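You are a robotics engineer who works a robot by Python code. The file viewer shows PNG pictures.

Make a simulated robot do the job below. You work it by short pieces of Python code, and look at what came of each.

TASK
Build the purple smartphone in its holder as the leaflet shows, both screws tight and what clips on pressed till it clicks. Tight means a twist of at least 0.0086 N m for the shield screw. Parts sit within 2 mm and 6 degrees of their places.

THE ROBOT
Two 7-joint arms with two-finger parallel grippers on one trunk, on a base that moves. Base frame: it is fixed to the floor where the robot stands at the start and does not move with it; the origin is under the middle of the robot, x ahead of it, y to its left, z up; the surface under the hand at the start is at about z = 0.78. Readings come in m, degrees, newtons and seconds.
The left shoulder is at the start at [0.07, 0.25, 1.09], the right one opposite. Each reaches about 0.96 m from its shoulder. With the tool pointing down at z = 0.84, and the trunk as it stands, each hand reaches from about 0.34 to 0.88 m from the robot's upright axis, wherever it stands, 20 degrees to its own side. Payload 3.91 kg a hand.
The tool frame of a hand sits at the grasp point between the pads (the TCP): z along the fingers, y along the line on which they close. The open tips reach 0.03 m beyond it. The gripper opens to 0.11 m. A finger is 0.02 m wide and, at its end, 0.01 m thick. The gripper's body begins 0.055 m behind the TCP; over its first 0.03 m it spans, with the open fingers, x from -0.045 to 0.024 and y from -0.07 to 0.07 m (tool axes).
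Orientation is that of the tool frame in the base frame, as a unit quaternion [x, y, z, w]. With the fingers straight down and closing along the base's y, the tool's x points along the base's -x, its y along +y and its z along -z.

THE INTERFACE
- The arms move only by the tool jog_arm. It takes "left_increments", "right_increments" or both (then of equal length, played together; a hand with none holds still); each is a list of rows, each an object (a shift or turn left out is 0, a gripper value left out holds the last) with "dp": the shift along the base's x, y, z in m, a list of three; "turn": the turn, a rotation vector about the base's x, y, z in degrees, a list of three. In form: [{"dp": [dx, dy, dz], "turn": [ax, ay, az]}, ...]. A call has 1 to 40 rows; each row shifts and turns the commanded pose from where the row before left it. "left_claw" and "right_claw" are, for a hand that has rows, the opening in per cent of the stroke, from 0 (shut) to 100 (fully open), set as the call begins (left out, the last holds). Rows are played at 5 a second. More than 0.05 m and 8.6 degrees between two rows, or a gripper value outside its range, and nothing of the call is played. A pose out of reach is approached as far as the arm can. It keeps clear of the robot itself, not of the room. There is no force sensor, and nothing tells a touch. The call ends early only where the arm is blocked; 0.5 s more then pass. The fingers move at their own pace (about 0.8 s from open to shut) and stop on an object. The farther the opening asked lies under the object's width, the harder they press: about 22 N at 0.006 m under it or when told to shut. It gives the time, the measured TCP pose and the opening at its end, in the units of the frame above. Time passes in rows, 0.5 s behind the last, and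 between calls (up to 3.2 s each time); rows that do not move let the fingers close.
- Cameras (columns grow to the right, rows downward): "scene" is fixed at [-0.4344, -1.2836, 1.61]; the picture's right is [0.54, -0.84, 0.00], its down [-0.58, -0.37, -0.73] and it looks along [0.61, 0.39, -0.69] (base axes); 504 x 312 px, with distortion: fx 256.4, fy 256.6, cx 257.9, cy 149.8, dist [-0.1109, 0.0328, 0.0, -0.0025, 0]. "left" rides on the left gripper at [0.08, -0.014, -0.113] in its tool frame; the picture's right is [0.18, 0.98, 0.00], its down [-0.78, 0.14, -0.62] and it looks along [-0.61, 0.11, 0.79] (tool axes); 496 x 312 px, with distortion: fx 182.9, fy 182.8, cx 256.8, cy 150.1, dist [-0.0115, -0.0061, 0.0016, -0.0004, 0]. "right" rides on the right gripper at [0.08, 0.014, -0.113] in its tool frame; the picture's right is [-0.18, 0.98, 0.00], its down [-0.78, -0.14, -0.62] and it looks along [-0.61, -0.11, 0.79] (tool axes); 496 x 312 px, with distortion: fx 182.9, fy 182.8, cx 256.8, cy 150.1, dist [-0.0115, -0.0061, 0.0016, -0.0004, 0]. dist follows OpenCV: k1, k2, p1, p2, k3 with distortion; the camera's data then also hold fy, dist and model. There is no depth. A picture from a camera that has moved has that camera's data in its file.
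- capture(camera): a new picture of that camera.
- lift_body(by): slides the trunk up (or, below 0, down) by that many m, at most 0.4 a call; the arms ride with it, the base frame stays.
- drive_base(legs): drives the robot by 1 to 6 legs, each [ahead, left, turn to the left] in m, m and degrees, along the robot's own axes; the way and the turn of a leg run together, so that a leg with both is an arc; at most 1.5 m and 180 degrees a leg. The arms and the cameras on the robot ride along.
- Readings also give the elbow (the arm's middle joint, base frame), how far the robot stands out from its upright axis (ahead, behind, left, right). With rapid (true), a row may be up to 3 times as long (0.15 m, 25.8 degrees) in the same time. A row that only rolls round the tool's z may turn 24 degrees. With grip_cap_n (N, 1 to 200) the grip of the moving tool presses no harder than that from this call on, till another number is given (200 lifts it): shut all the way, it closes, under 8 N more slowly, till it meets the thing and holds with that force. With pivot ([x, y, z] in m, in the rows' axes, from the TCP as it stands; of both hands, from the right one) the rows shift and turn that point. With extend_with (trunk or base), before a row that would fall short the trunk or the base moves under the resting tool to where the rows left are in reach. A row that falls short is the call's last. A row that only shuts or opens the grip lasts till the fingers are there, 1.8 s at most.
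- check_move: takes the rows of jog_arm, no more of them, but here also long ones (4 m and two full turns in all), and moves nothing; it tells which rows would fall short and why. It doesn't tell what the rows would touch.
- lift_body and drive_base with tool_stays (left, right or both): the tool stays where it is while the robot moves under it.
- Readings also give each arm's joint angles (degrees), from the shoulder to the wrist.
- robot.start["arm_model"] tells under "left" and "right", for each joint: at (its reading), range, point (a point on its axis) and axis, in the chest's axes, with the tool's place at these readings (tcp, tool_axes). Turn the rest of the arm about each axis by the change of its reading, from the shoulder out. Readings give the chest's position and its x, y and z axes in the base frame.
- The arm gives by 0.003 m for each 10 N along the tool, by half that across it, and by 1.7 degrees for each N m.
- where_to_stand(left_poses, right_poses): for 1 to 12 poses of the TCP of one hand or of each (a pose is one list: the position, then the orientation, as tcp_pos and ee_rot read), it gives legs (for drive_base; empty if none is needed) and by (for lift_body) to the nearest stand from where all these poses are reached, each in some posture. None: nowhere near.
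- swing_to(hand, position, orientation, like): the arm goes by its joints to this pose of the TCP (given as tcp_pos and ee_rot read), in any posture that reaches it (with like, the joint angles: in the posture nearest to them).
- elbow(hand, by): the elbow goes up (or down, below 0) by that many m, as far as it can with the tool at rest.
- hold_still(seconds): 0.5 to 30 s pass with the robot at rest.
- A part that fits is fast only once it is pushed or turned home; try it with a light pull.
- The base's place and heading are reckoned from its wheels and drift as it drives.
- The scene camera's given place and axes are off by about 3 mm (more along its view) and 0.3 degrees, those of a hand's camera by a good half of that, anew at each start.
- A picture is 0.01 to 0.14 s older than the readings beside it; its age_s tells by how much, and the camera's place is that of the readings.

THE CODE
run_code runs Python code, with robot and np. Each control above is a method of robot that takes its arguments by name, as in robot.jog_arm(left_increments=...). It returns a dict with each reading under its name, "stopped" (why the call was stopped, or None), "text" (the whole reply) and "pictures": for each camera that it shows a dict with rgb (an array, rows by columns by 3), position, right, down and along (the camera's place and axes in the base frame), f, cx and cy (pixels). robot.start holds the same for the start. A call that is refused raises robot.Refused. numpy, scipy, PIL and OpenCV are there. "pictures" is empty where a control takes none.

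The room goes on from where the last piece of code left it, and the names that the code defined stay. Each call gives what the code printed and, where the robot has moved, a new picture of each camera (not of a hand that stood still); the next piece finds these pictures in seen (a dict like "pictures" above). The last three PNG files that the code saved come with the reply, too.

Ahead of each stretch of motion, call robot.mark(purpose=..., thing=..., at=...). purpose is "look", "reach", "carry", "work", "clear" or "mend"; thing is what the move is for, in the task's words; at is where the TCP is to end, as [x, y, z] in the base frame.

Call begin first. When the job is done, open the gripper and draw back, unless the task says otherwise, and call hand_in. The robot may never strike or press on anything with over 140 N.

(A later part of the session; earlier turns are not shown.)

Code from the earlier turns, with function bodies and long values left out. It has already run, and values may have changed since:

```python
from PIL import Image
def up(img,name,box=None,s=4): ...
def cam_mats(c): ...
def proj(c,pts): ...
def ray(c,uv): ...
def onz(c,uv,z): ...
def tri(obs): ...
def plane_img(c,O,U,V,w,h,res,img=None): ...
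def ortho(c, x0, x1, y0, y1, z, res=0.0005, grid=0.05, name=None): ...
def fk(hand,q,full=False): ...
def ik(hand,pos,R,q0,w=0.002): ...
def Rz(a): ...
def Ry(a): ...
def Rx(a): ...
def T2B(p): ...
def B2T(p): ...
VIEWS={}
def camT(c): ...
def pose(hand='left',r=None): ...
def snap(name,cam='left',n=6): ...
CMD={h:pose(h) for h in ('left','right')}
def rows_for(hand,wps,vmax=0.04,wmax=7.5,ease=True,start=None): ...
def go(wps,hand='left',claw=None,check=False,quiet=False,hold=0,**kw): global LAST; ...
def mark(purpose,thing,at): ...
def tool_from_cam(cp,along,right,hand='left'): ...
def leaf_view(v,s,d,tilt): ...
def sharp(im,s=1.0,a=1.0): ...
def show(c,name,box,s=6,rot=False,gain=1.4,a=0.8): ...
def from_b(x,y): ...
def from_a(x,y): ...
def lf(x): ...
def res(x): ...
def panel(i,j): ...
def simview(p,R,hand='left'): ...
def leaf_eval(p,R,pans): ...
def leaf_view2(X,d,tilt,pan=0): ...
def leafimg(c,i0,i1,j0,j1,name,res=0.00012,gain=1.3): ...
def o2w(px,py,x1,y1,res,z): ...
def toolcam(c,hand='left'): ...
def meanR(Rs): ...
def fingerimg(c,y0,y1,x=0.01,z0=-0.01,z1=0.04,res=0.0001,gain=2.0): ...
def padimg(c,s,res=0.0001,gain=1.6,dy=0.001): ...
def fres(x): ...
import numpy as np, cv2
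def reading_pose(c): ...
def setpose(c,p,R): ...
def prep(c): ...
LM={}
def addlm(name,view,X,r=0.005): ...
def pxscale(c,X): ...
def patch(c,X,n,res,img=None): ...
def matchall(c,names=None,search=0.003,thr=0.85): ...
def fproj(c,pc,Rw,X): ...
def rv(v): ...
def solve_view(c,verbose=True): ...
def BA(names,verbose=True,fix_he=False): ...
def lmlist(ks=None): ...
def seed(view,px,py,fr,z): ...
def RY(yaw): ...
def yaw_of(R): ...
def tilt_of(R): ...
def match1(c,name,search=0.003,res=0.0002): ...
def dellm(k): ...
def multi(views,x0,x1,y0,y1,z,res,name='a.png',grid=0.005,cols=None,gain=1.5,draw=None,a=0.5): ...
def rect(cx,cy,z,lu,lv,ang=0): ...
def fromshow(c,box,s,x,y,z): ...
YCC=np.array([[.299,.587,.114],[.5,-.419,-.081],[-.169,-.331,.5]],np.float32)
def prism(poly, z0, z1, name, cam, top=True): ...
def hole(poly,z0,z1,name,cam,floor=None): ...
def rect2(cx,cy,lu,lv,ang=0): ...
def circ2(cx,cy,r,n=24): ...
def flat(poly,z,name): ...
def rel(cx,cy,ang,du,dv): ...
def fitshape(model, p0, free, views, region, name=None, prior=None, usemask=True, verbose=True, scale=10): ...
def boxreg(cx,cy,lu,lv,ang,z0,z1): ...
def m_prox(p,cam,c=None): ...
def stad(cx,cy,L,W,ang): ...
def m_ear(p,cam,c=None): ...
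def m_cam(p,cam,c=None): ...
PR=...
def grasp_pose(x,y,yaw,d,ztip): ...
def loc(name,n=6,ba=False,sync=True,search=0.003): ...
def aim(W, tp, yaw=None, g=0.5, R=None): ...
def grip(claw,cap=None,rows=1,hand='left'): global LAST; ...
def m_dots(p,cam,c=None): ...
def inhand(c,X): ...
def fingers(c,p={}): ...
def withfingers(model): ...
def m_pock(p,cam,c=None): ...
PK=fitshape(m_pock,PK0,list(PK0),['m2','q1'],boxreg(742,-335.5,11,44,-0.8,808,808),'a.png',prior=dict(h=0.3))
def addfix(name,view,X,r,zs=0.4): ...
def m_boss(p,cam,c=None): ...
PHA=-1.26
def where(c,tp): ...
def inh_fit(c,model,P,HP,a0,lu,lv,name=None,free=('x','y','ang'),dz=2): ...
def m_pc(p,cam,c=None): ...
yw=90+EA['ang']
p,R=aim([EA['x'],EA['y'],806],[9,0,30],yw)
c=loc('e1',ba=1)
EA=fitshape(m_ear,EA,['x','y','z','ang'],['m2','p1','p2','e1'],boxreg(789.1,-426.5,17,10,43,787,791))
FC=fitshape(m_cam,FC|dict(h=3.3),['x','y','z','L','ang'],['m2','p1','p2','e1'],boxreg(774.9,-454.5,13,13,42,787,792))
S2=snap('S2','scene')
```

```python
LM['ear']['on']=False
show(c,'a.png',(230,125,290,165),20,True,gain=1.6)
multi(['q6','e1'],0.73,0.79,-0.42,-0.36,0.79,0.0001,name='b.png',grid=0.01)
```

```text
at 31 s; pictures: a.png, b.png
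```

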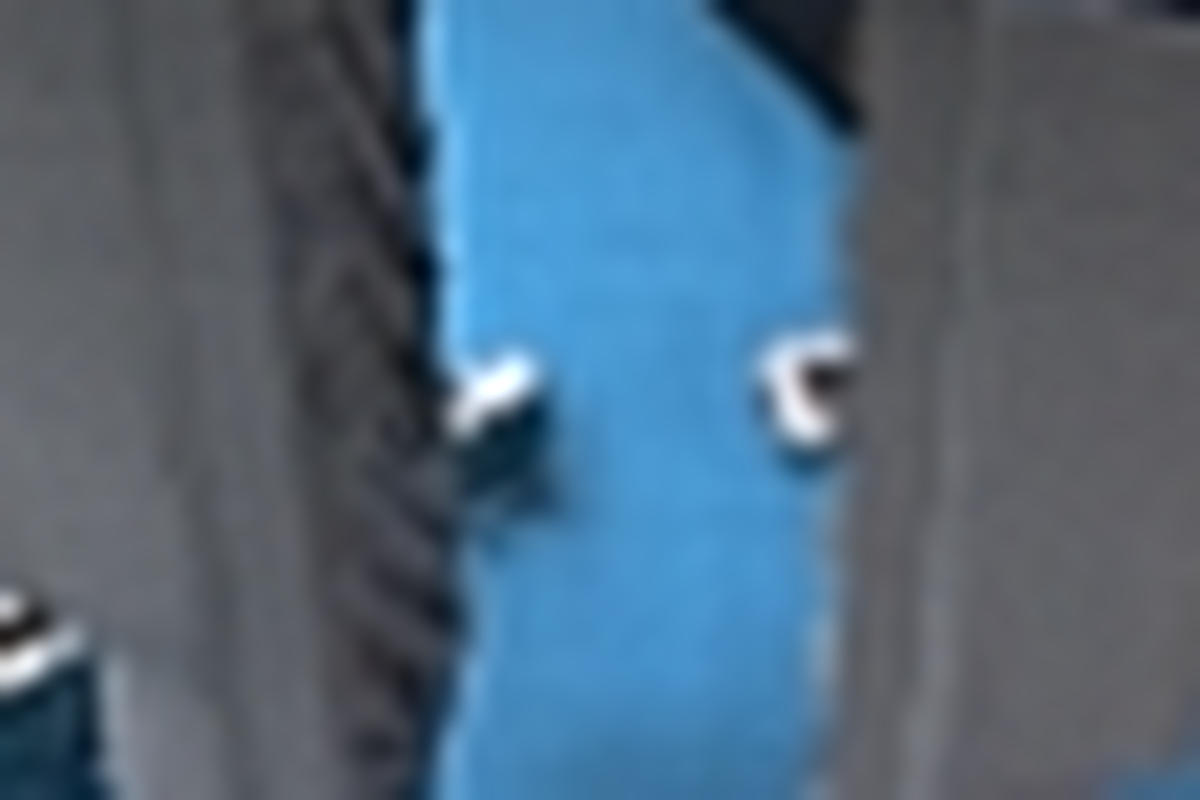

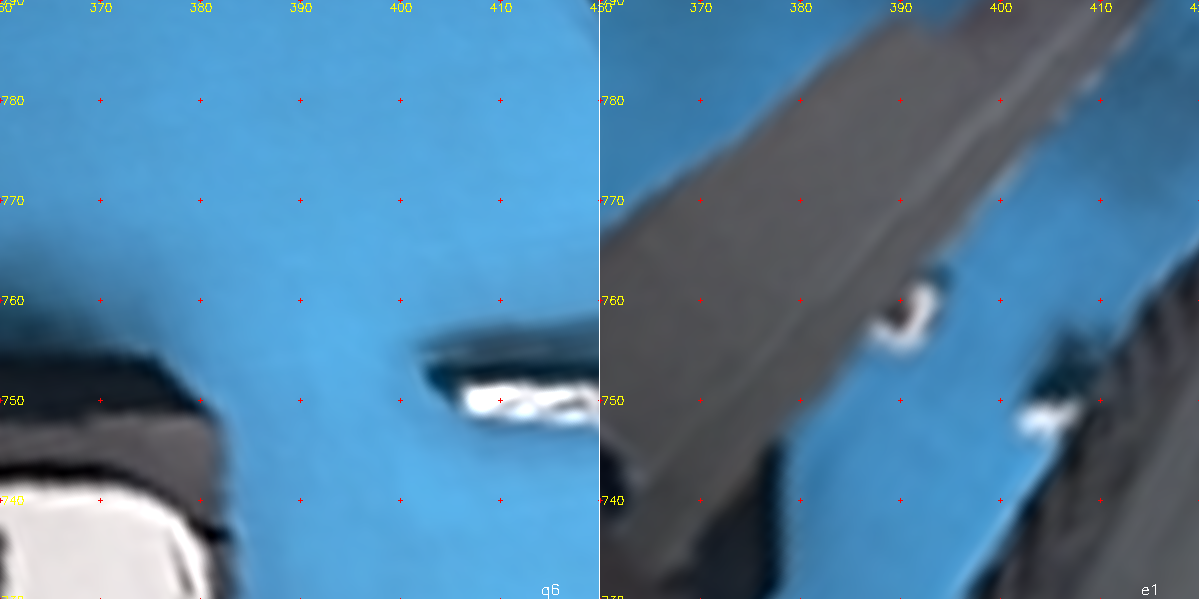

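```python
p,R=aim([761,-386,820],[-5.5,0,30],150)
mark('reach','the earpiece',p)
p0=CMD['left'][0]
go([(p0+[-0.002,0.004,0.012],RY(138)),(p,R)],vmax=0.015,wmax=8)
c=loc('e2',ba=1)
multi(['e2'],0.73,0.81,-0.47,-0.35,0.7905,0.0001,name='b.png',grid=0.005)
```

```text
t=32.2 p [ 0.766  -0.3883  0.8488] err mm [ 0.2  0.4 -1.2] deg [ 0.07 -0.47 -0.05] gap 0.0172 q [87.6, 26.9, -93.6, 97.3, -93.3, 85.5, 40.4]
pose [ 766.01 -388.26  849.68] sd [0.26 0.21 0.35] n 4 rms px 0.16 d_read [-0.24 -0.07  0.39 -0.    0.01 -0.02] bad []
  act-cmd [ 0.25  0.49 -0.32] deg [ 0.1  -0.41 -0.07] yaw 149.93 tool z [ 0.0072  0.0017 -1.    ] TIP [ 766.22 -388.21  819.68]
at 32 s; pictures: scene, left, b.png
```

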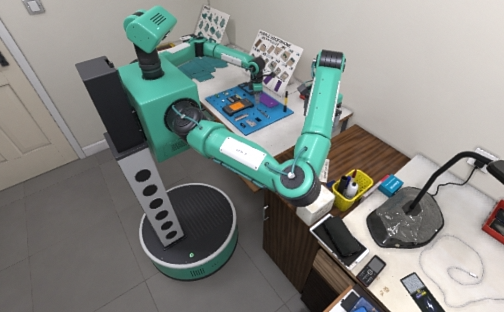

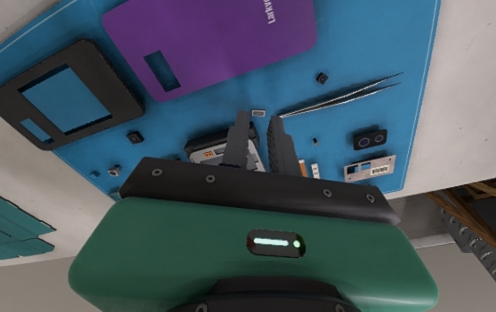

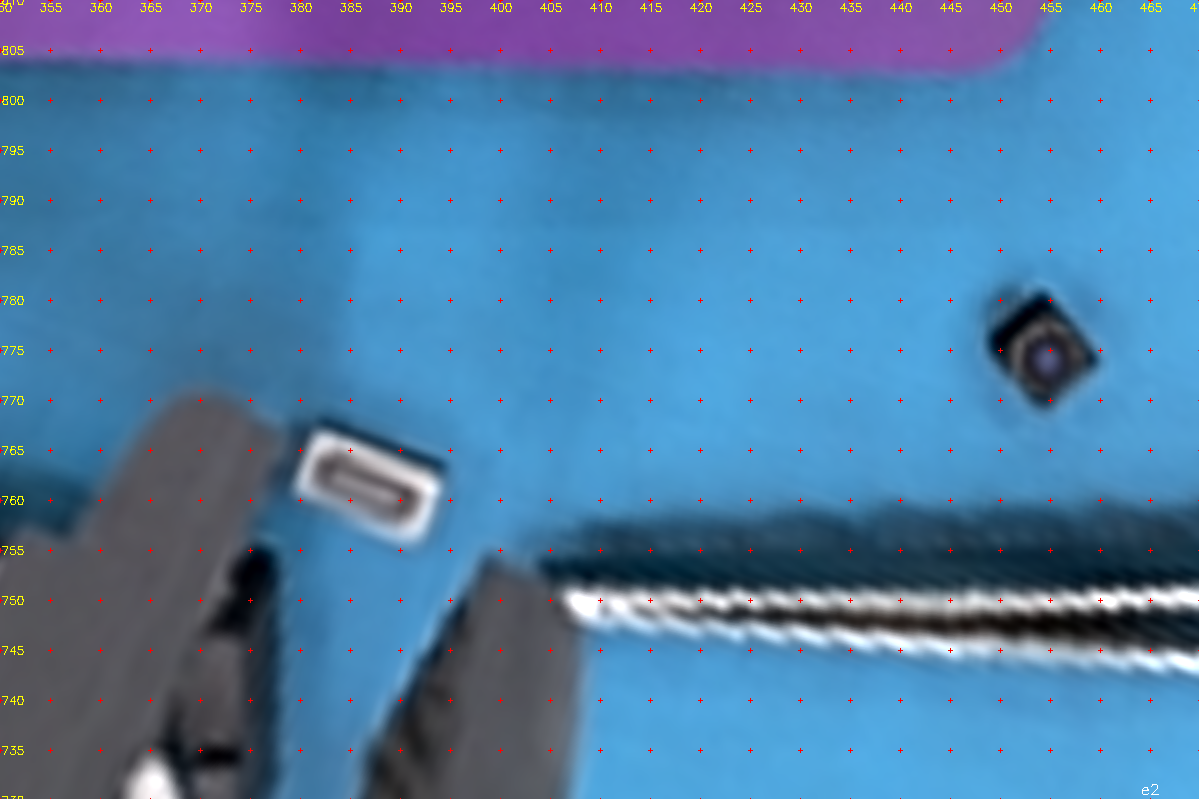

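```python
OBJ={'cover':[806,881,-452,-297,799.8],'batt':[668,738,-274,-220,798.5],'main':[685,716,-200,-143,796.2],'shield':[626,659,-526,-464,796.9],'deco':[680,700,-513,-478,796.3],
     'phone':[596,751,-372,-296,808.4],'flexW':[586,679,-433,-425,796.4],'flexO':[596,683,-419,-407,789.6],'tweez':[744,757,-530,-404,797.3],'sub':[630,656,-182,-141,795],'mid':[806,878,-292,-142,799.5]}
AUTO=[]
def auto(view,n=24,r=4.0,excl=()):
    for k in AUTO: dellm(k)
    AUTO.clear(); c=VIEWS[view]
    g=cv2.GaussianBlur(c['f32']@YCC[0],(0,0),0.8); m=(1-cv2.dilate(c['mask'],np.ones((9,9),np.uint8))).astype(np.uint8); m[:6]=0; m[:,:6]=0; m[:,-6:]=0
    pts=cv2.goodFeaturesToTrack(g,300,0.01,9,mask=m,blockSize=5).reshape(-1,2); cnt={}
    for uv in pts:
        best=None
        for k,(a,b,cc,d,z) in OBJ.items():
            X=onz(c,uv,z*1e-3)*1e3
            if a-1.5<X[0]<b+1.5 and cc-1.5<X[1]<d+1.5 and (best is None or z>best[1][2]): best=(k,X)
        if best is None or best[0] in excl or cnt.get(best[0],0)>=(10 if best[0]=='phone' else 5): continue
        if abs(np.linalg.det(pxscale(c,best[1]*1e-3)))<0.3: continue
        cnt[best[0]]=cnt.get(best[0],0)+1; nm='A%s%d'%(best[0],cnt[best[0]]); addfix(nm,view,best[1],r,zs=1.0); LM[nm]['sig']=0.1; AUTO.append(nm); c['obs'].pop(nm)
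        if len(AUTO)>=n: break
    print('auto',cnt)
addfix('fcame','e2',onz(c,proj(c,o2w(1046,358,0.81,-0.35,0.0001,0.7905)),0.792)*1e3,3.5)
auto('e2')
EA2=fitshape(m_ear,EA|dict(x=761.3,y=-386.8,z=790.5,ang=69),['x','y','ang'],['e2'],boxreg(761.3,-386.8,16,10,69,788,791),'b.png',usemask=False)
yw=90+EA2['ang']
p,R=aim([EA2['x'],EA2['y'],801],[-6,0.4+0.6,30],yw)
mark('reach','the earpiece',p)
go([(p,R)],vmax=0.008,claw=14.5,hold=1)
c=loc('e3')
print(inhand(c,[EA2['x'],EA2['y'],EA2['z']]), inhand(c,[752.5,-404.2,797]))
show(c,'a.png',(200,70,320,160),10,True,gain=1.6)
```

```text
auto {'flexW': 1, 'shield': 5, 'cover': 5, 'deco': 4, 'mid': 5, 'phone': 1, 'tweez': 3}
x=761.45(0.05) y=-386.72(0.06) ang=67.77(0.68) rms 5.3
t=33.7 p [ 0.7669 -0.3897  0.8318] err mm [-0.4 -1.6  0.8] deg [0.01 0.34 0.04] gap 0.0172 q [85.9, 26.5, -94.1, 96.1, -94.2, 84.5, 47.4]
pose [ 767.68 -388.73  830.53] sd [0.08 0.09 0.1 ] n 17 rms px 0.15 d_read [ 0.34  0.76 -1.21  0.01 -0.03 -0.11] bad []
  act-cmd [ 0.3  -0.67 -0.47] deg [ 0.03  0.32 -0.06] yaw 157.70 tool z [-0.0056  0.0005 -1.    ] TIP [ 767.51 -388.71  800.53]
[-6.31106215  0.43499529 40.06443845] [-7.9930387  20.01652859 33.60594066]
at 34 s; pictures: scene, left, b.png, a.png
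```

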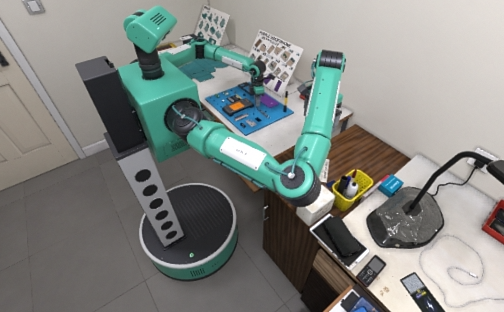

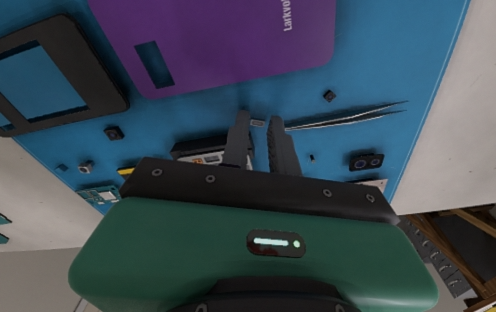

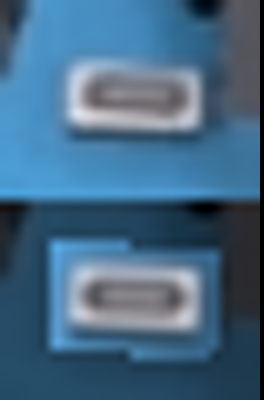

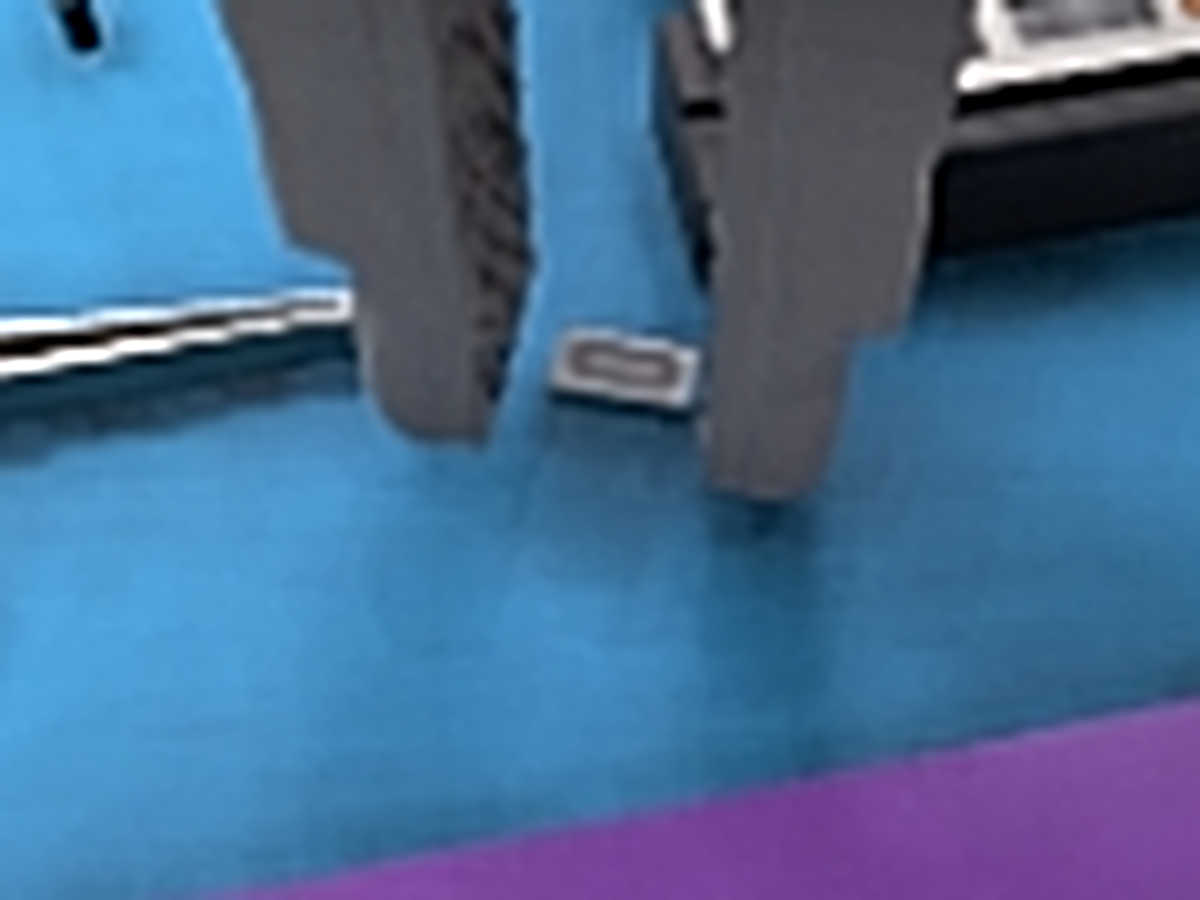

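```python
p,R=aim([EA2['x'],EA2['y'],790.0],[-5.8,1.1,30],yw)
p0=CMD['left'][0]
go([(np.r_[p[:2],p0[2]-0.001],R),(p,R)],vmax=0.004)
c=loc('e4')
print(inhand(c,[EA2['x'],EA2['y'],EA2['z']]))
q=fitshape(m_ear,EA2,['x','y','ang'],['e4'],boxreg(761.4,-386.7,13,9,68,790,790.5),'b.png',usemask=False)
show(c,'a.png',(200,70,320,160),10,True,gain=1.6)
```

```text
t=34.9 p [ 0.7675 -0.3867  0.8213] err mm [0.1 1.2 1.3] deg [-0.01 -0.05 -0.04] gap 0.0162 q [85.1, 26.8, -94.5, 96.1, -95.1, 83.7, 47.4]
pose [ 767.39 -386.8   821.22] sd [0.07 0.08 0.1 ] n 16 rms px 0.41 d_read [ 0.06  0.24 -0.46 -0.04 -0.01 -0.05] bad [('Atweez1', [-1.8, 0.9]), ('Atweez2', [-0.9, 0.3])]
  act-cmd [0.08 1.1  1.24] deg [-0.06 -0.05 -0.04] yaw 157.69 tool z [-0.0019 -0.0008 -1.    ] TIP [ 767.34 -386.83  791.22]
[-5.48737556  2.13415387 30.73098942]
x=760.96(0.05) y=-386.75(0.08) ang=68.08(0.54) rms 2.9
at 35 s; pictures: scene, left, b.png, a.png
```

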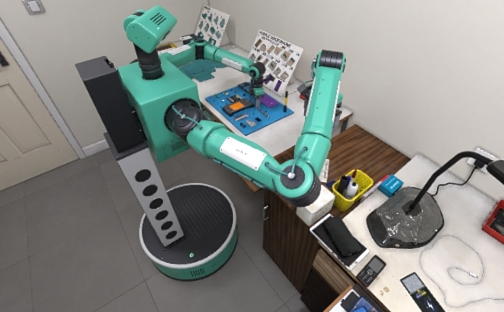

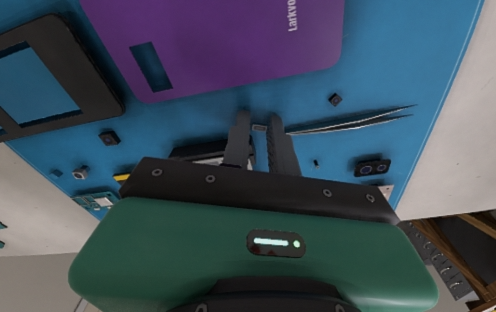

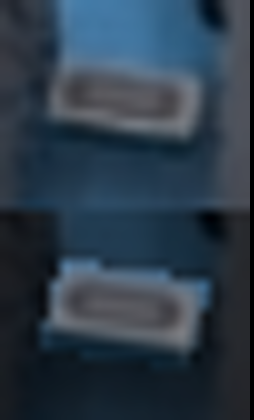

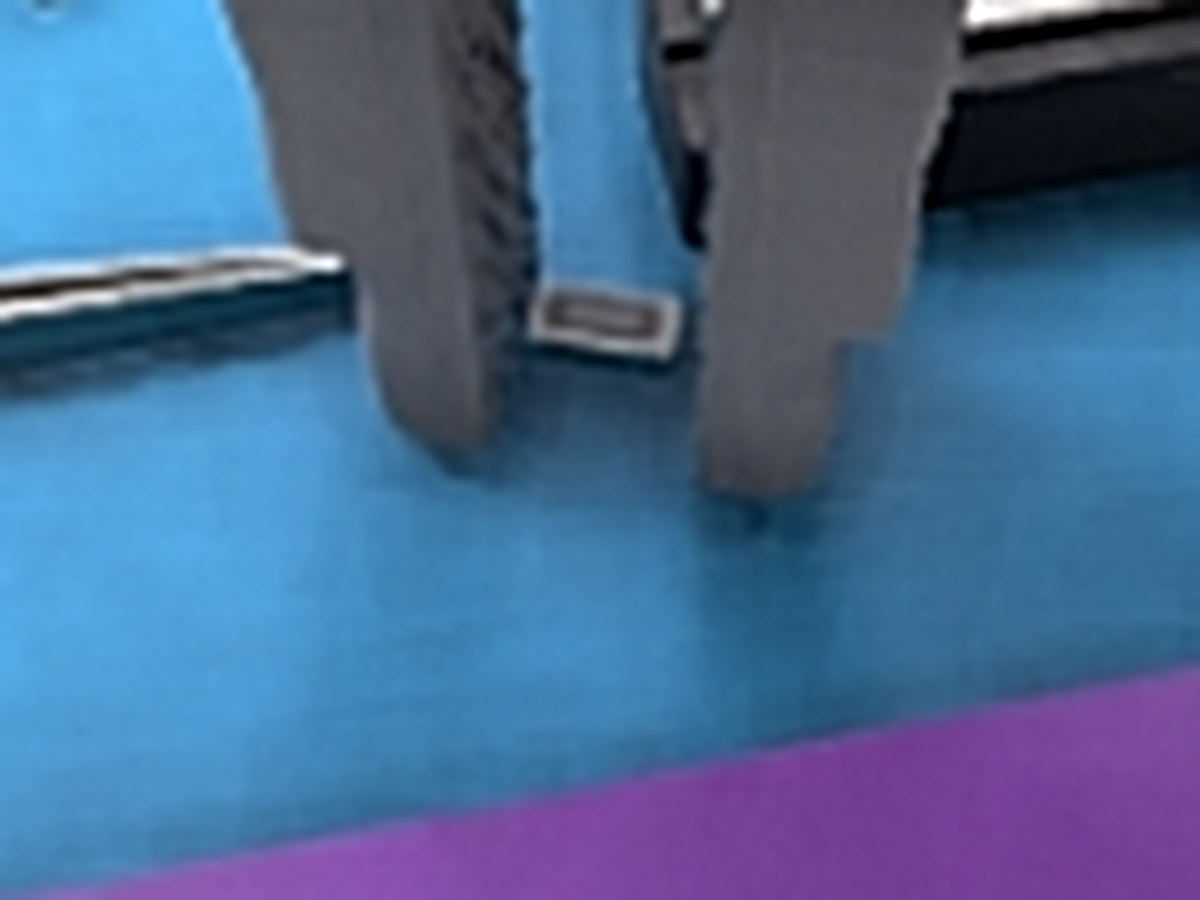

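```python
for k in list(LM):
    if k.startswith('Atweez'): LM[k]['on']=False
multi(['e2','e3','e4'],0.73,0.78,-0.54,-0.37,0.797,0.00015,name='b.png',grid=0.01,cols=1)
p,R=aim([q['x'],q['y'],789.7],[-5.8,0.5,30],yw,g=0)
p0=CMD['left'][0]
mark('reach','the earpiece',p)
go([(p0+[0,0,0.002],None),(np.r_[p[:2],p0[2]+0.002],R),(p,R)],vmax=0.002)
c=loc('e5')
q=fitshape(m_ear,q,['x','y','ang'],['e5'],boxreg(q['x'],q['y'],13,9,68,790,790.5),usemask=False)
print(inhand(c,[q['x'],q['y'],q['z']]))
show(c,'a.png',(200,70,320,160),10,True,gain=1.6)
```

```text
t=36.1 p [ 0.7662 -0.3892  0.8213] err mm [-0.4 -0.7  1.6] deg [0.05 0.   0.  ] gap 0.0162 q [85.0, 26.4, -94.6, 96.0, -95.2, 83.6, 47.6]
pose [ 767.2  -389.37  819.58] sd [0.07 0.08 0.11] n 12 rms px 0.07 d_read [ 0.56 -0.26 -1.36 -0.03 -0.    0.  ] bad []
  act-cmd [ 0.62 -0.9  -0.11] deg [-0.01  0.02  0.02] yaw 157.71 tool z [-0.0023 -0.0011 -1.    ] TIP [ 767.13 -389.4   789.58]
x=761.25(0.04) y=-386.71(0.05) ang=68.66(0.33) rms 2.2
[-6.46637341 -0.25349497 29.08769172]
at 36 s; pictures: scene, b.png, a.png
```

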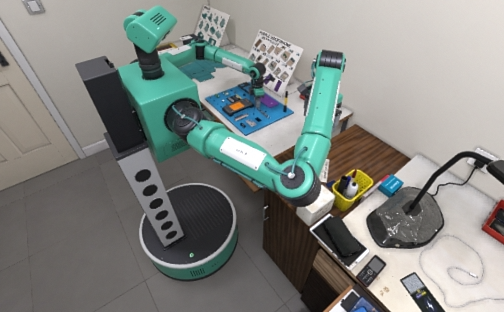

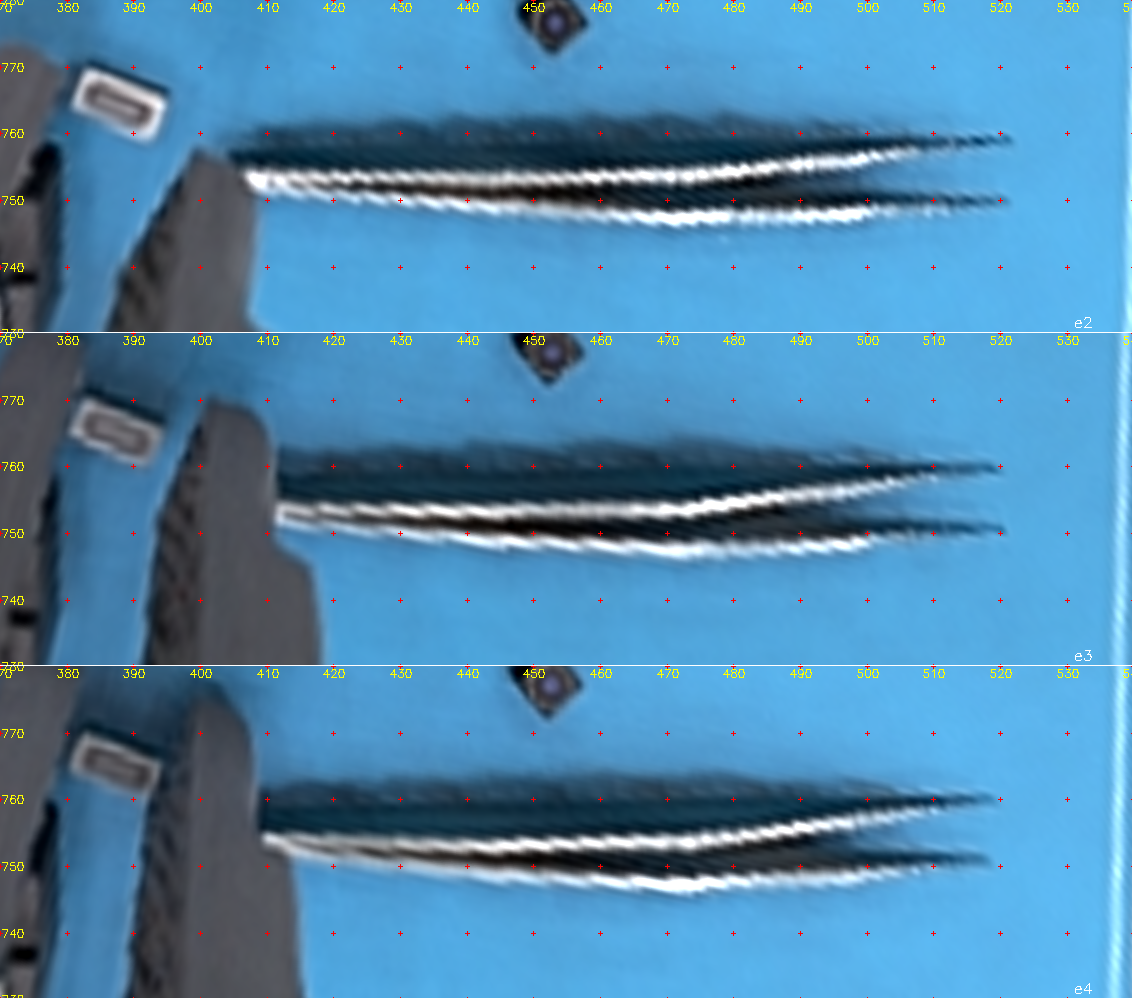

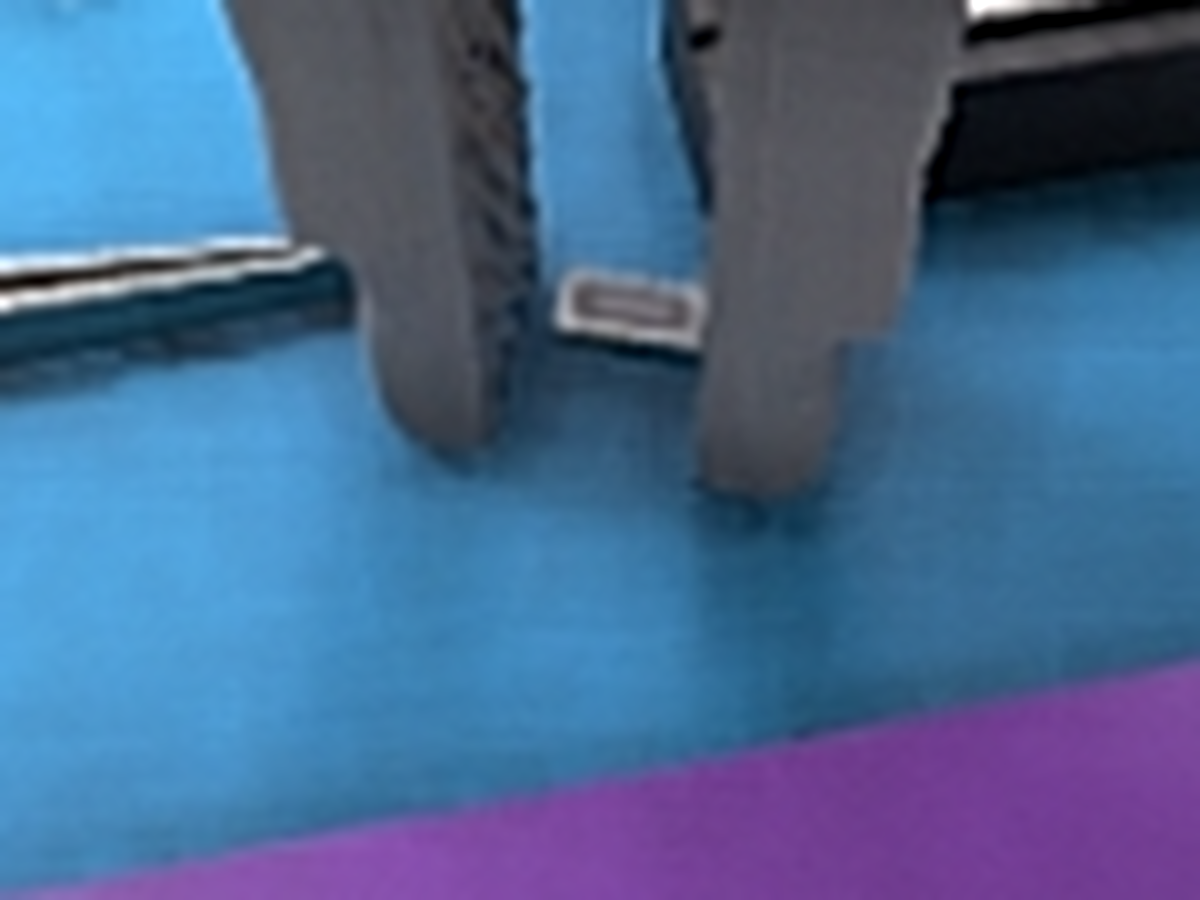

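```python
grip(0,5)
c=loc('e6')
HP=inhand(c,[q['x'],q['y'],q['z']]); HP[1]=0.4
HP,da=inh_fit(c,m_ear,EA,HP,-90,17,8,'b.png')
p,R=aim([PK['xb'],PK['yb'],826],HP,PHA)
mark('carry','the earpiece',p)
p0=CMD['left'][0]
go([(p0+[0.001,0,0.012],None,0.006),(p0+[0.001,0,0.036],RY(150)),(p+[0.008,-0.02,0.004],RY(75)),(p,R)],wmax=8.3)
c=loc('e7',ba=1)
HP,da=inh_fit(c,m_ear,EA,HP,-90,17,8,'b.png')
print(where(c,HP))
show(c,'a.png',(180,50,340,160),9,True,gain=1.6)
```

```text
t=36.9 gap 0.0136 None
pose [ 767.42 -388.57  819.93] sd [0.07 0.08 0.11] n 12 rms px 0.09 d_read [ 0.39  0.15 -0.35  0.01 -0.03  0.01] bad []
  act-cmd [0.22 0.79 0.35] deg [-0.23 -0.35  0.04] yaw 157.75 tool z [ 0.0038 -0.0051 -1.    ] TIP [ 767.53 -388.72  789.93]
x=760.55(0.07) y=-386.46(0.09) ang=70.01(0.67) g0=0.38(0.08) yc=0.32(0.07) rms 3.1
  in hand [-7.32  0.56 29.39] dang 2.26
t=42.1 p [ 0.7326 -0.3354  0.8542] err mm [-1.7  0.6 -1.2] deg [ 0.13 -0.09 -0.06] gap 0.0136 q [88.7, 35.7, -95.1, 106.5, -93.0, 84.7, -110.5]
pose [ 732.6  -334.72  854.28] sd [0.09 0.1  0.1 ] n 27 rms px 0.09 d_read [ 0.01  0.39 -0.05 -0.   -0.   -0.03] bad []
  act-cmd [-1.73  1.25 -1.11] deg [ 0.15 -0.09 -0.1 ] yaw -1.36 tool z [ 0.0016  0.0026 -1.    ] TIP [ 732.65 -334.64  824.28]
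x=740.06(0.08) y=-334.53(0.13) ang=-90.27(1.45) g0=0.41(0.21) yc=-0.34(0.20) rms 6.5
  in hand [-7.4   0.29 29.39] dang 1.09
[ 740.05596704 -334.52805741  824.90445242]
at 42 s; pictures: scene, left, b.png, a.png
```

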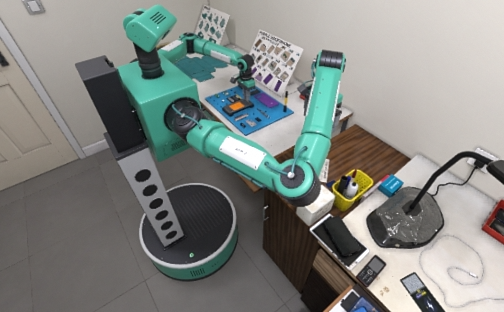

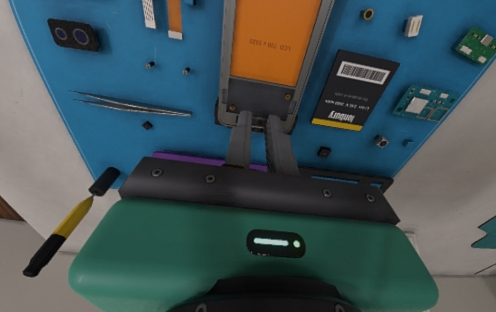

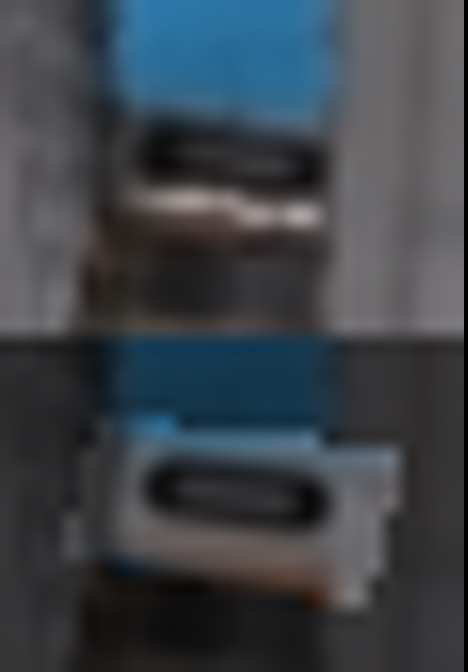

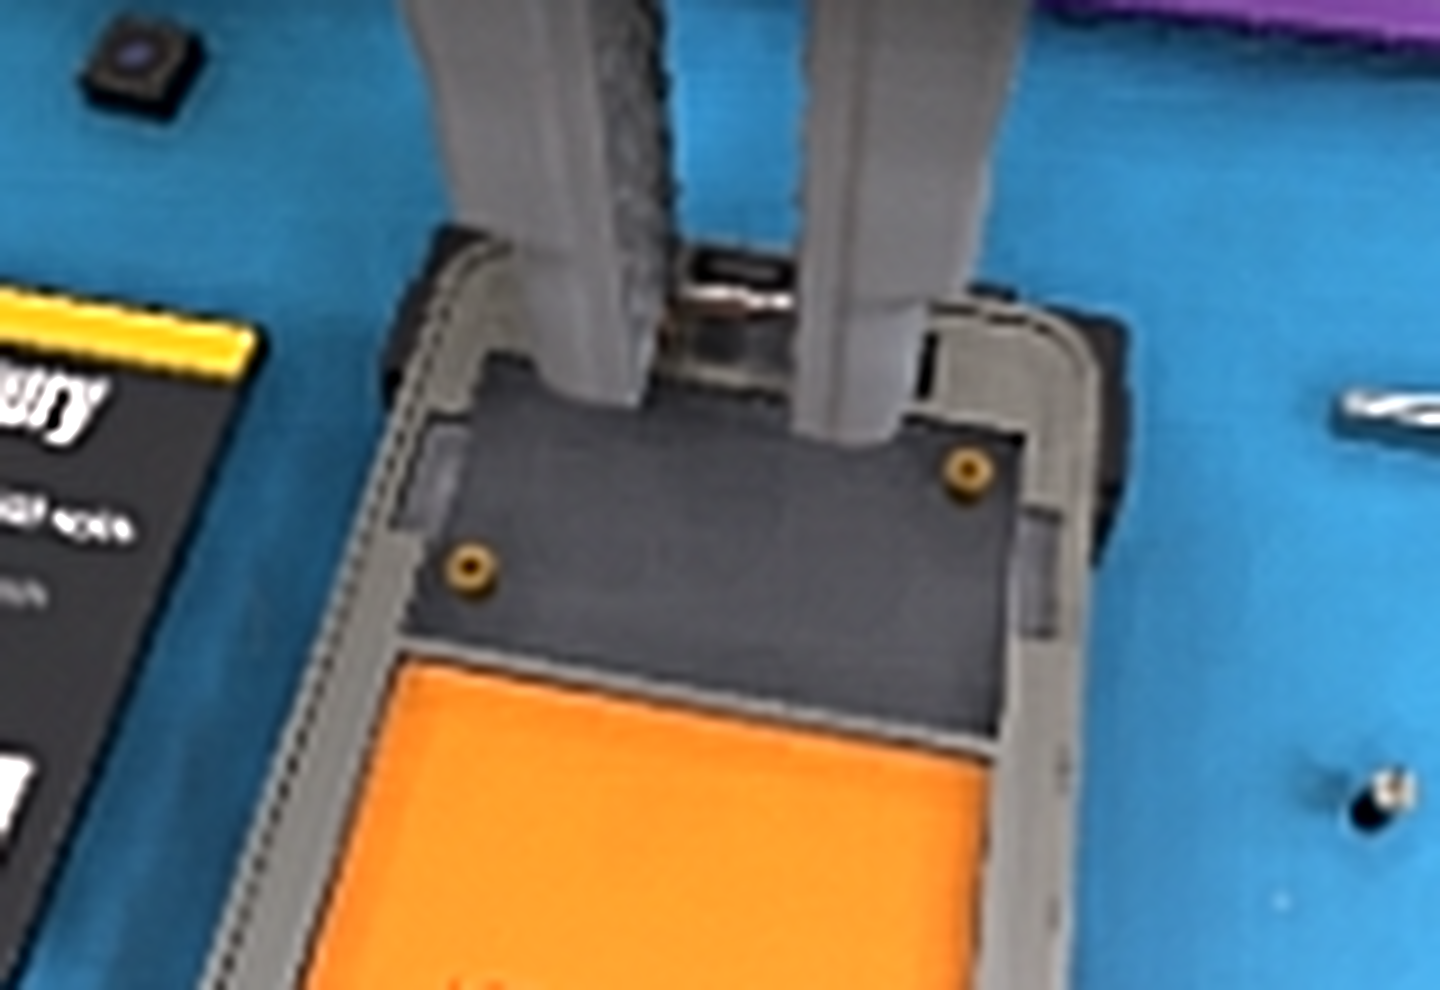

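```python
ims=[]
for n in ['e4','e5','e6','e7','p5','p6','q1','q5']:
    v=VIEWS[n]; f=sharp(v['f32'],1,0.5)[108:138,243:275]; f=f/np.percentile(f,99)*255
    f=cv2.resize(f,None,fx=12,fy=12,interpolation=cv2.INTER_CUBIC)[::-1,::-1]; f=np.clip(f,0,255).astype(np.uint8).copy()
    for y in range(0,360,60): cv2.line(f,(0,y),(12,y),(255,0,0),1); cv2.line(f,(186,y),(198,y),(255,0,0),1)
    cv2.putText(f,n,(5,350),0,0.6,(255,255,0),1); ims.append(f)
Image.fromarray(np.vstack([np.hstack(ims[:4]),np.hstack(ims[4:])])).save('a.png')
multi(['e2','e3','e4','e5','e6'],0.75,0.772,-0.398,-0.376,0.7905,0.00007,name='b.png',grid=0.005,cols=5,gain=2)
multi(['p1','p3','p4','p5','p6'],0.772,0.794,-0.42,-0.398,0.7905,0.00007,name='c.png',grid=0.005,cols=5,gain=2)
```

```text
at 42 s; pictures: a.png, b.png, c.png
```

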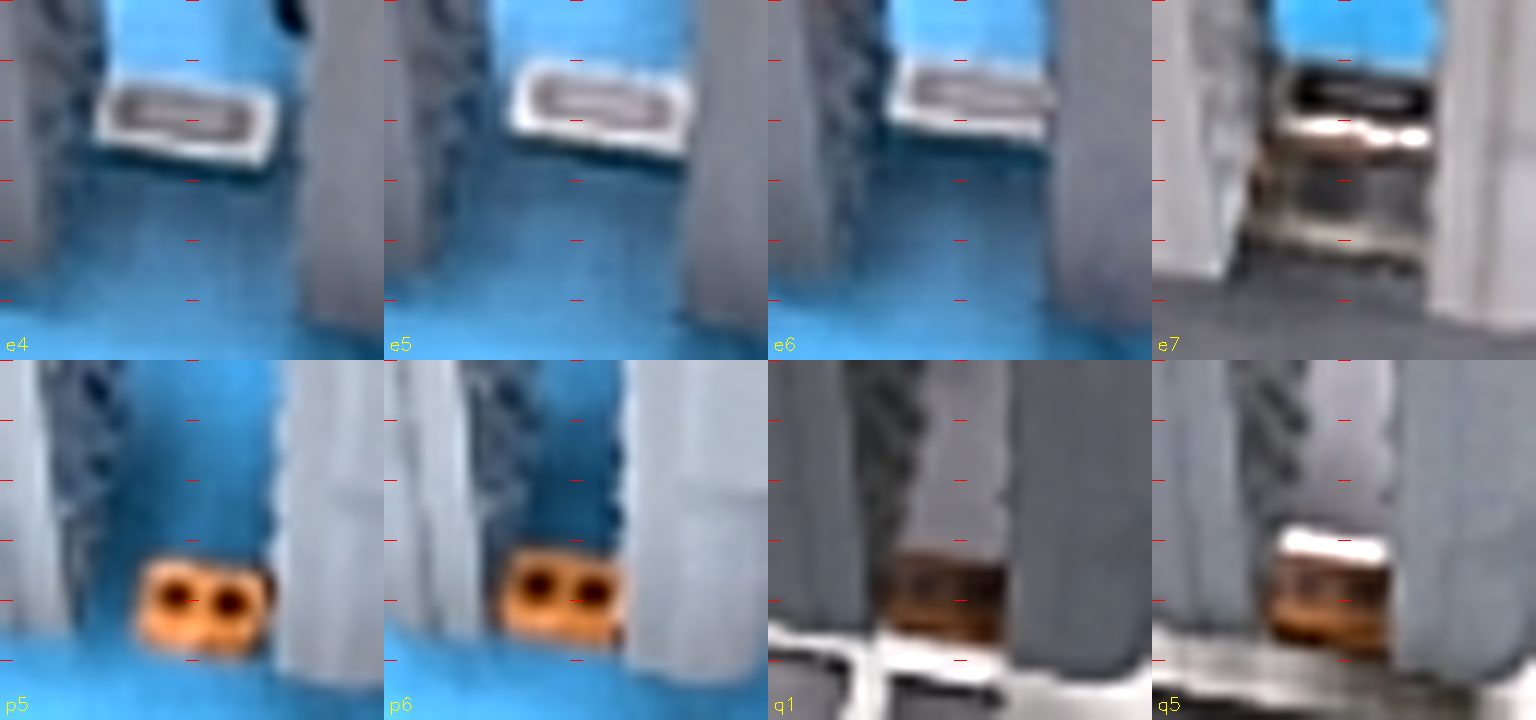

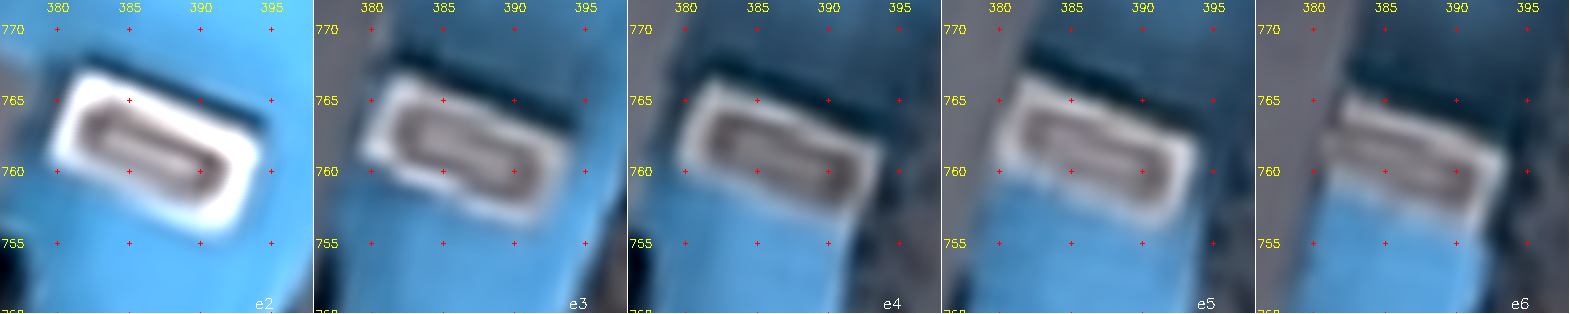

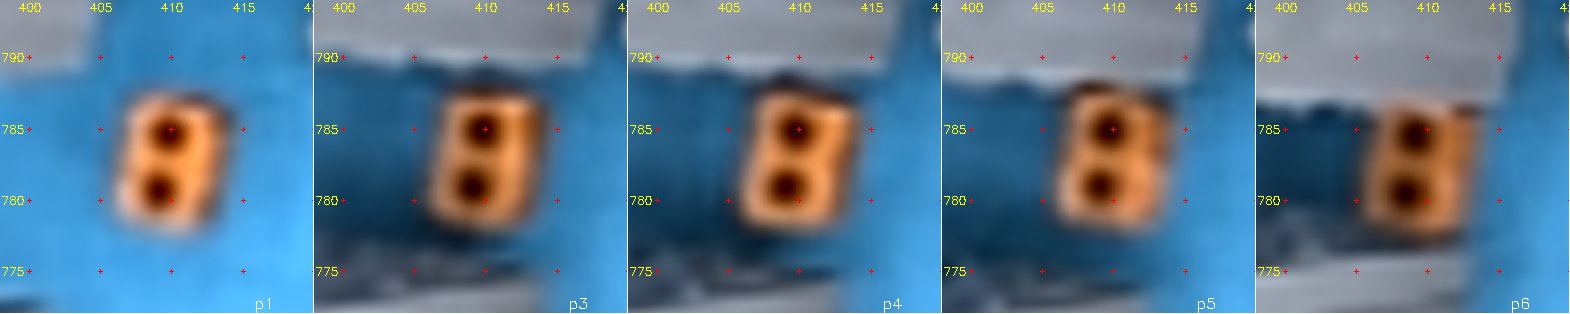

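```python
auto('e7',excl=('tweez',))
HP=np.array([-7.1,0.45,28.95])
p,R=aim([PK['xb'],PK['yb'],813.6],HP,PHA-1.0)
mark('carry','the earpiece',p)
go([(p+[0,0,0.003],R,0.006),(p,R)],hold=1)
c=loc('e8'); print(where(c,HP).round(2),'target',PK['xb'],PK['yb'])
```

```text
auto {'batt': 5, 'flexW': 2, 'sub': 4, 'main': 5, 'flexO': 2, 'deco': 3, 'phone': 3}
t=42.9 p [ 0.7341 -0.337   0.8429] err mm [-0.4 -1.2  0.4] deg [ 0.17 -0.03  0.13] gap 0.0136 q [87.7, 35.1, -95.6, 105.7, -93.9, 84.0, -111.0]
pose [ 734.71 -337.01  842.85] sd [0.07 0.07 0.08] n 42 rms px 0.13 d_read [ 0.49 -0.09 -0.17 -0.05 -0.01 -0.01] bad []
  act-cmd [ 0.18 -1.18  0.31] deg [0.16 0.04 0.08] yaw -1.73 tool z [ 0.0001  0.0041 -1.    ] TIP [ 734.71 -336.89  812.85]
[ 741.82 -336.66  813.9 ] target 741.657918437193 -335.5704468957909
at 43 s; pictures: scene, left
```

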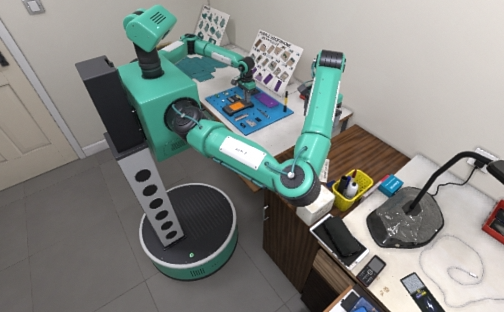

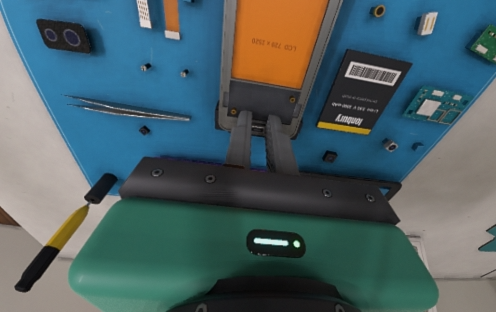

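```python
CNT=[0]
def nm(pre): CNT[0]+=1; return '%s_%d'%(pre,CNT[0])
def servo(W,HP,yaw,tol=0.35,tolz=0.6,n=4,g=0.85,R=None,pre='s',vmax=0.004,gz=1.0,grot=0.3):
    W=np.array(W,float); c=None
    for i in range(n):
        p0,R0=CMD['left']; cur=p0*1e3+R0@np.array(HP,float); e=W-cur
        if c is not None and np.abs(e[:2]).max()<tol and abs(e[2])<tolz: break
        Wt=cur+np.r_[e[:2]*(g if np.linalg.norm(e[:2])<2 else 1),e[2]*gz]
        p,Rr=aim(Wt,HP,yaw,g=grot,R=R); go([(p,Rr)],vmax=vmax,quiet=True)
        c=loc(nm(pre),n=4); print('   -> point',where(c,HP).round(2),'err',(where(c,HP)-W).round(2),'gap',c['gap'])
    return c
c=servo([PK['xb'],PK['yb'],812.6],HP,PHA-1.0,n=2,tol=0.4)
```

```text
pose [ 734.58 -334.49  841.87] sd [0.07 0.07 0.09] n 41 rms px 0.22 d_read [-0.53  0.18  0.19 -0.03  0.03  0.01] bad [('scrD', [-0.7, -1.0])]
  act-cmd [0.01 1.54 0.32] deg [-0.58 -0.05  0.15] yaw -1.74 tool z [ 0.001  -0.0073 -1.    ] TIP [ 734.61 -334.71  811.87]
   -> point [ 741.72 -334.47  812.92] err [0.06 1.1  0.32] gap 0.0136
pose [ 734.09 -335.95  841.09] sd [0.07 0.07 0.08] n 40 rms px 0.18 d_read [ 0.32  0.37 -0.85  0.02  0.03 -0.01] bad [('scrD', [-0.5, -0.8])]
  act-cmd [-0.44 -0.48 -0.46] deg [ 0.31 -0.2  -0.31] yaw -2.21 tool z [ 0.0042  0.0003 -1.    ] TIP [ 734.22 -335.94  811.09]
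   -> point [ 741.32 -335.77  812.17] err [-0.33 -0.2  -0.43] gap 0.0136
at 44 s; pictures: scene
```

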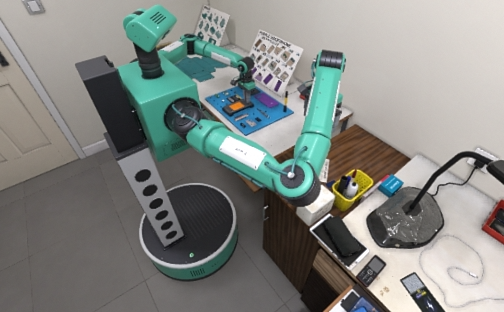

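```python
c=servo([PK['xb'],PK['yb'],810.7],HP,PHA-1.0,n=1,g=0.7,grot=0)
inh_fit(c,m_ear,EA,HP,-90,17,8,'b.png')
show(c,'a.png',(220,95,300,150),14,True,gain=2.0)
```

```text
pose [ 734.38 -336.39  840.79] sd [0.07 0.07 0.08] n 40 rms px 0.14 d_read [-1.04  0.95 -0.09  0.03  0.02  0.08] bad []
  act-cmd [ 0.05 -0.58  1.17] deg [-0.08  0.13  0.14] yaw -2.07 tool z [ 0.0019 -0.0011 -1.    ] TIP [ 734.43 -336.43  810.79]
   -> point [ 741.54 -336.23  811.86] err [-0.11 -0.66  1.16] gap 0.0136
x=741.56(0.08) y=-336.44(0.11) ang=-92.41(1.23) g0=0.62(0.21) yc=-0.29(0.19) rms 6.5
  in hand [-7.12  0.24 28.95] dang -0.34
at 45 s; pictures: scene, b.png, a.png
```

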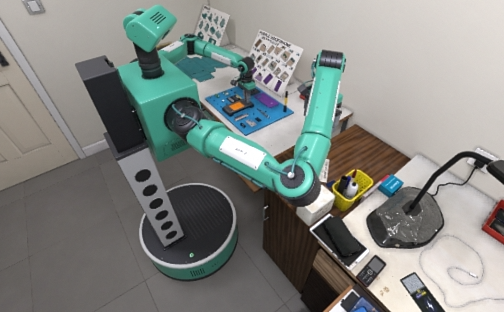

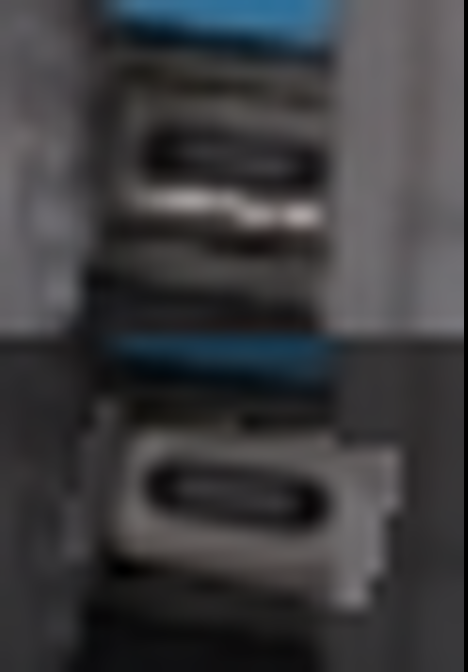

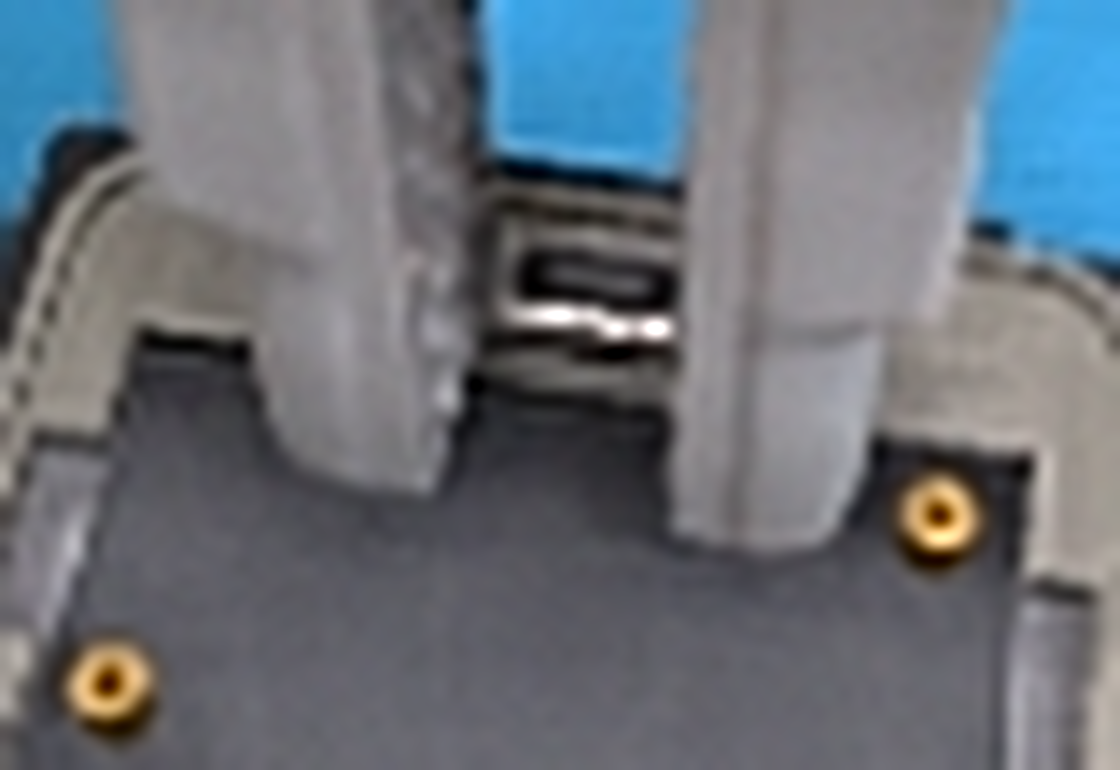

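```python
p,R=CMD['left']
go([(p+[0.0001,0.0008,0],None)],quiet=True)
c=loc(nm('s')); print(where(c,HP).round(2))
inh_fit(c,m_ear,EA,HP,-90,17,8,'b.png')
```

```text
pose [ 735.08 -335.99  840.71] sd [0.07 0.07 0.08] n 40 rms px 0.20 d_read [-0.47  0.48  0.62  0.03  0.02 -0.01] bad [('AflexW2', [-0.2, -1.3])]
  act-cmd [ 0.61 -0.4  -0.09] deg [ 0.03 -0.01 -0.02] yaw -2.09 tool z [ 0.0021 -0.0006 -1.    ] TIP [ 735.14 -336.01  810.71]
[ 742.25 -335.82  811.77]
x=742.24(0.08) y=-336.10(0.12) ang=-90.86(1.40) g0=0.50(0.17) yc=-0.31(0.16) rms 6.4
  in hand [-7.1   0.17 28.95] dang 1.23
at 45 s; pictures: scene, b.png
```

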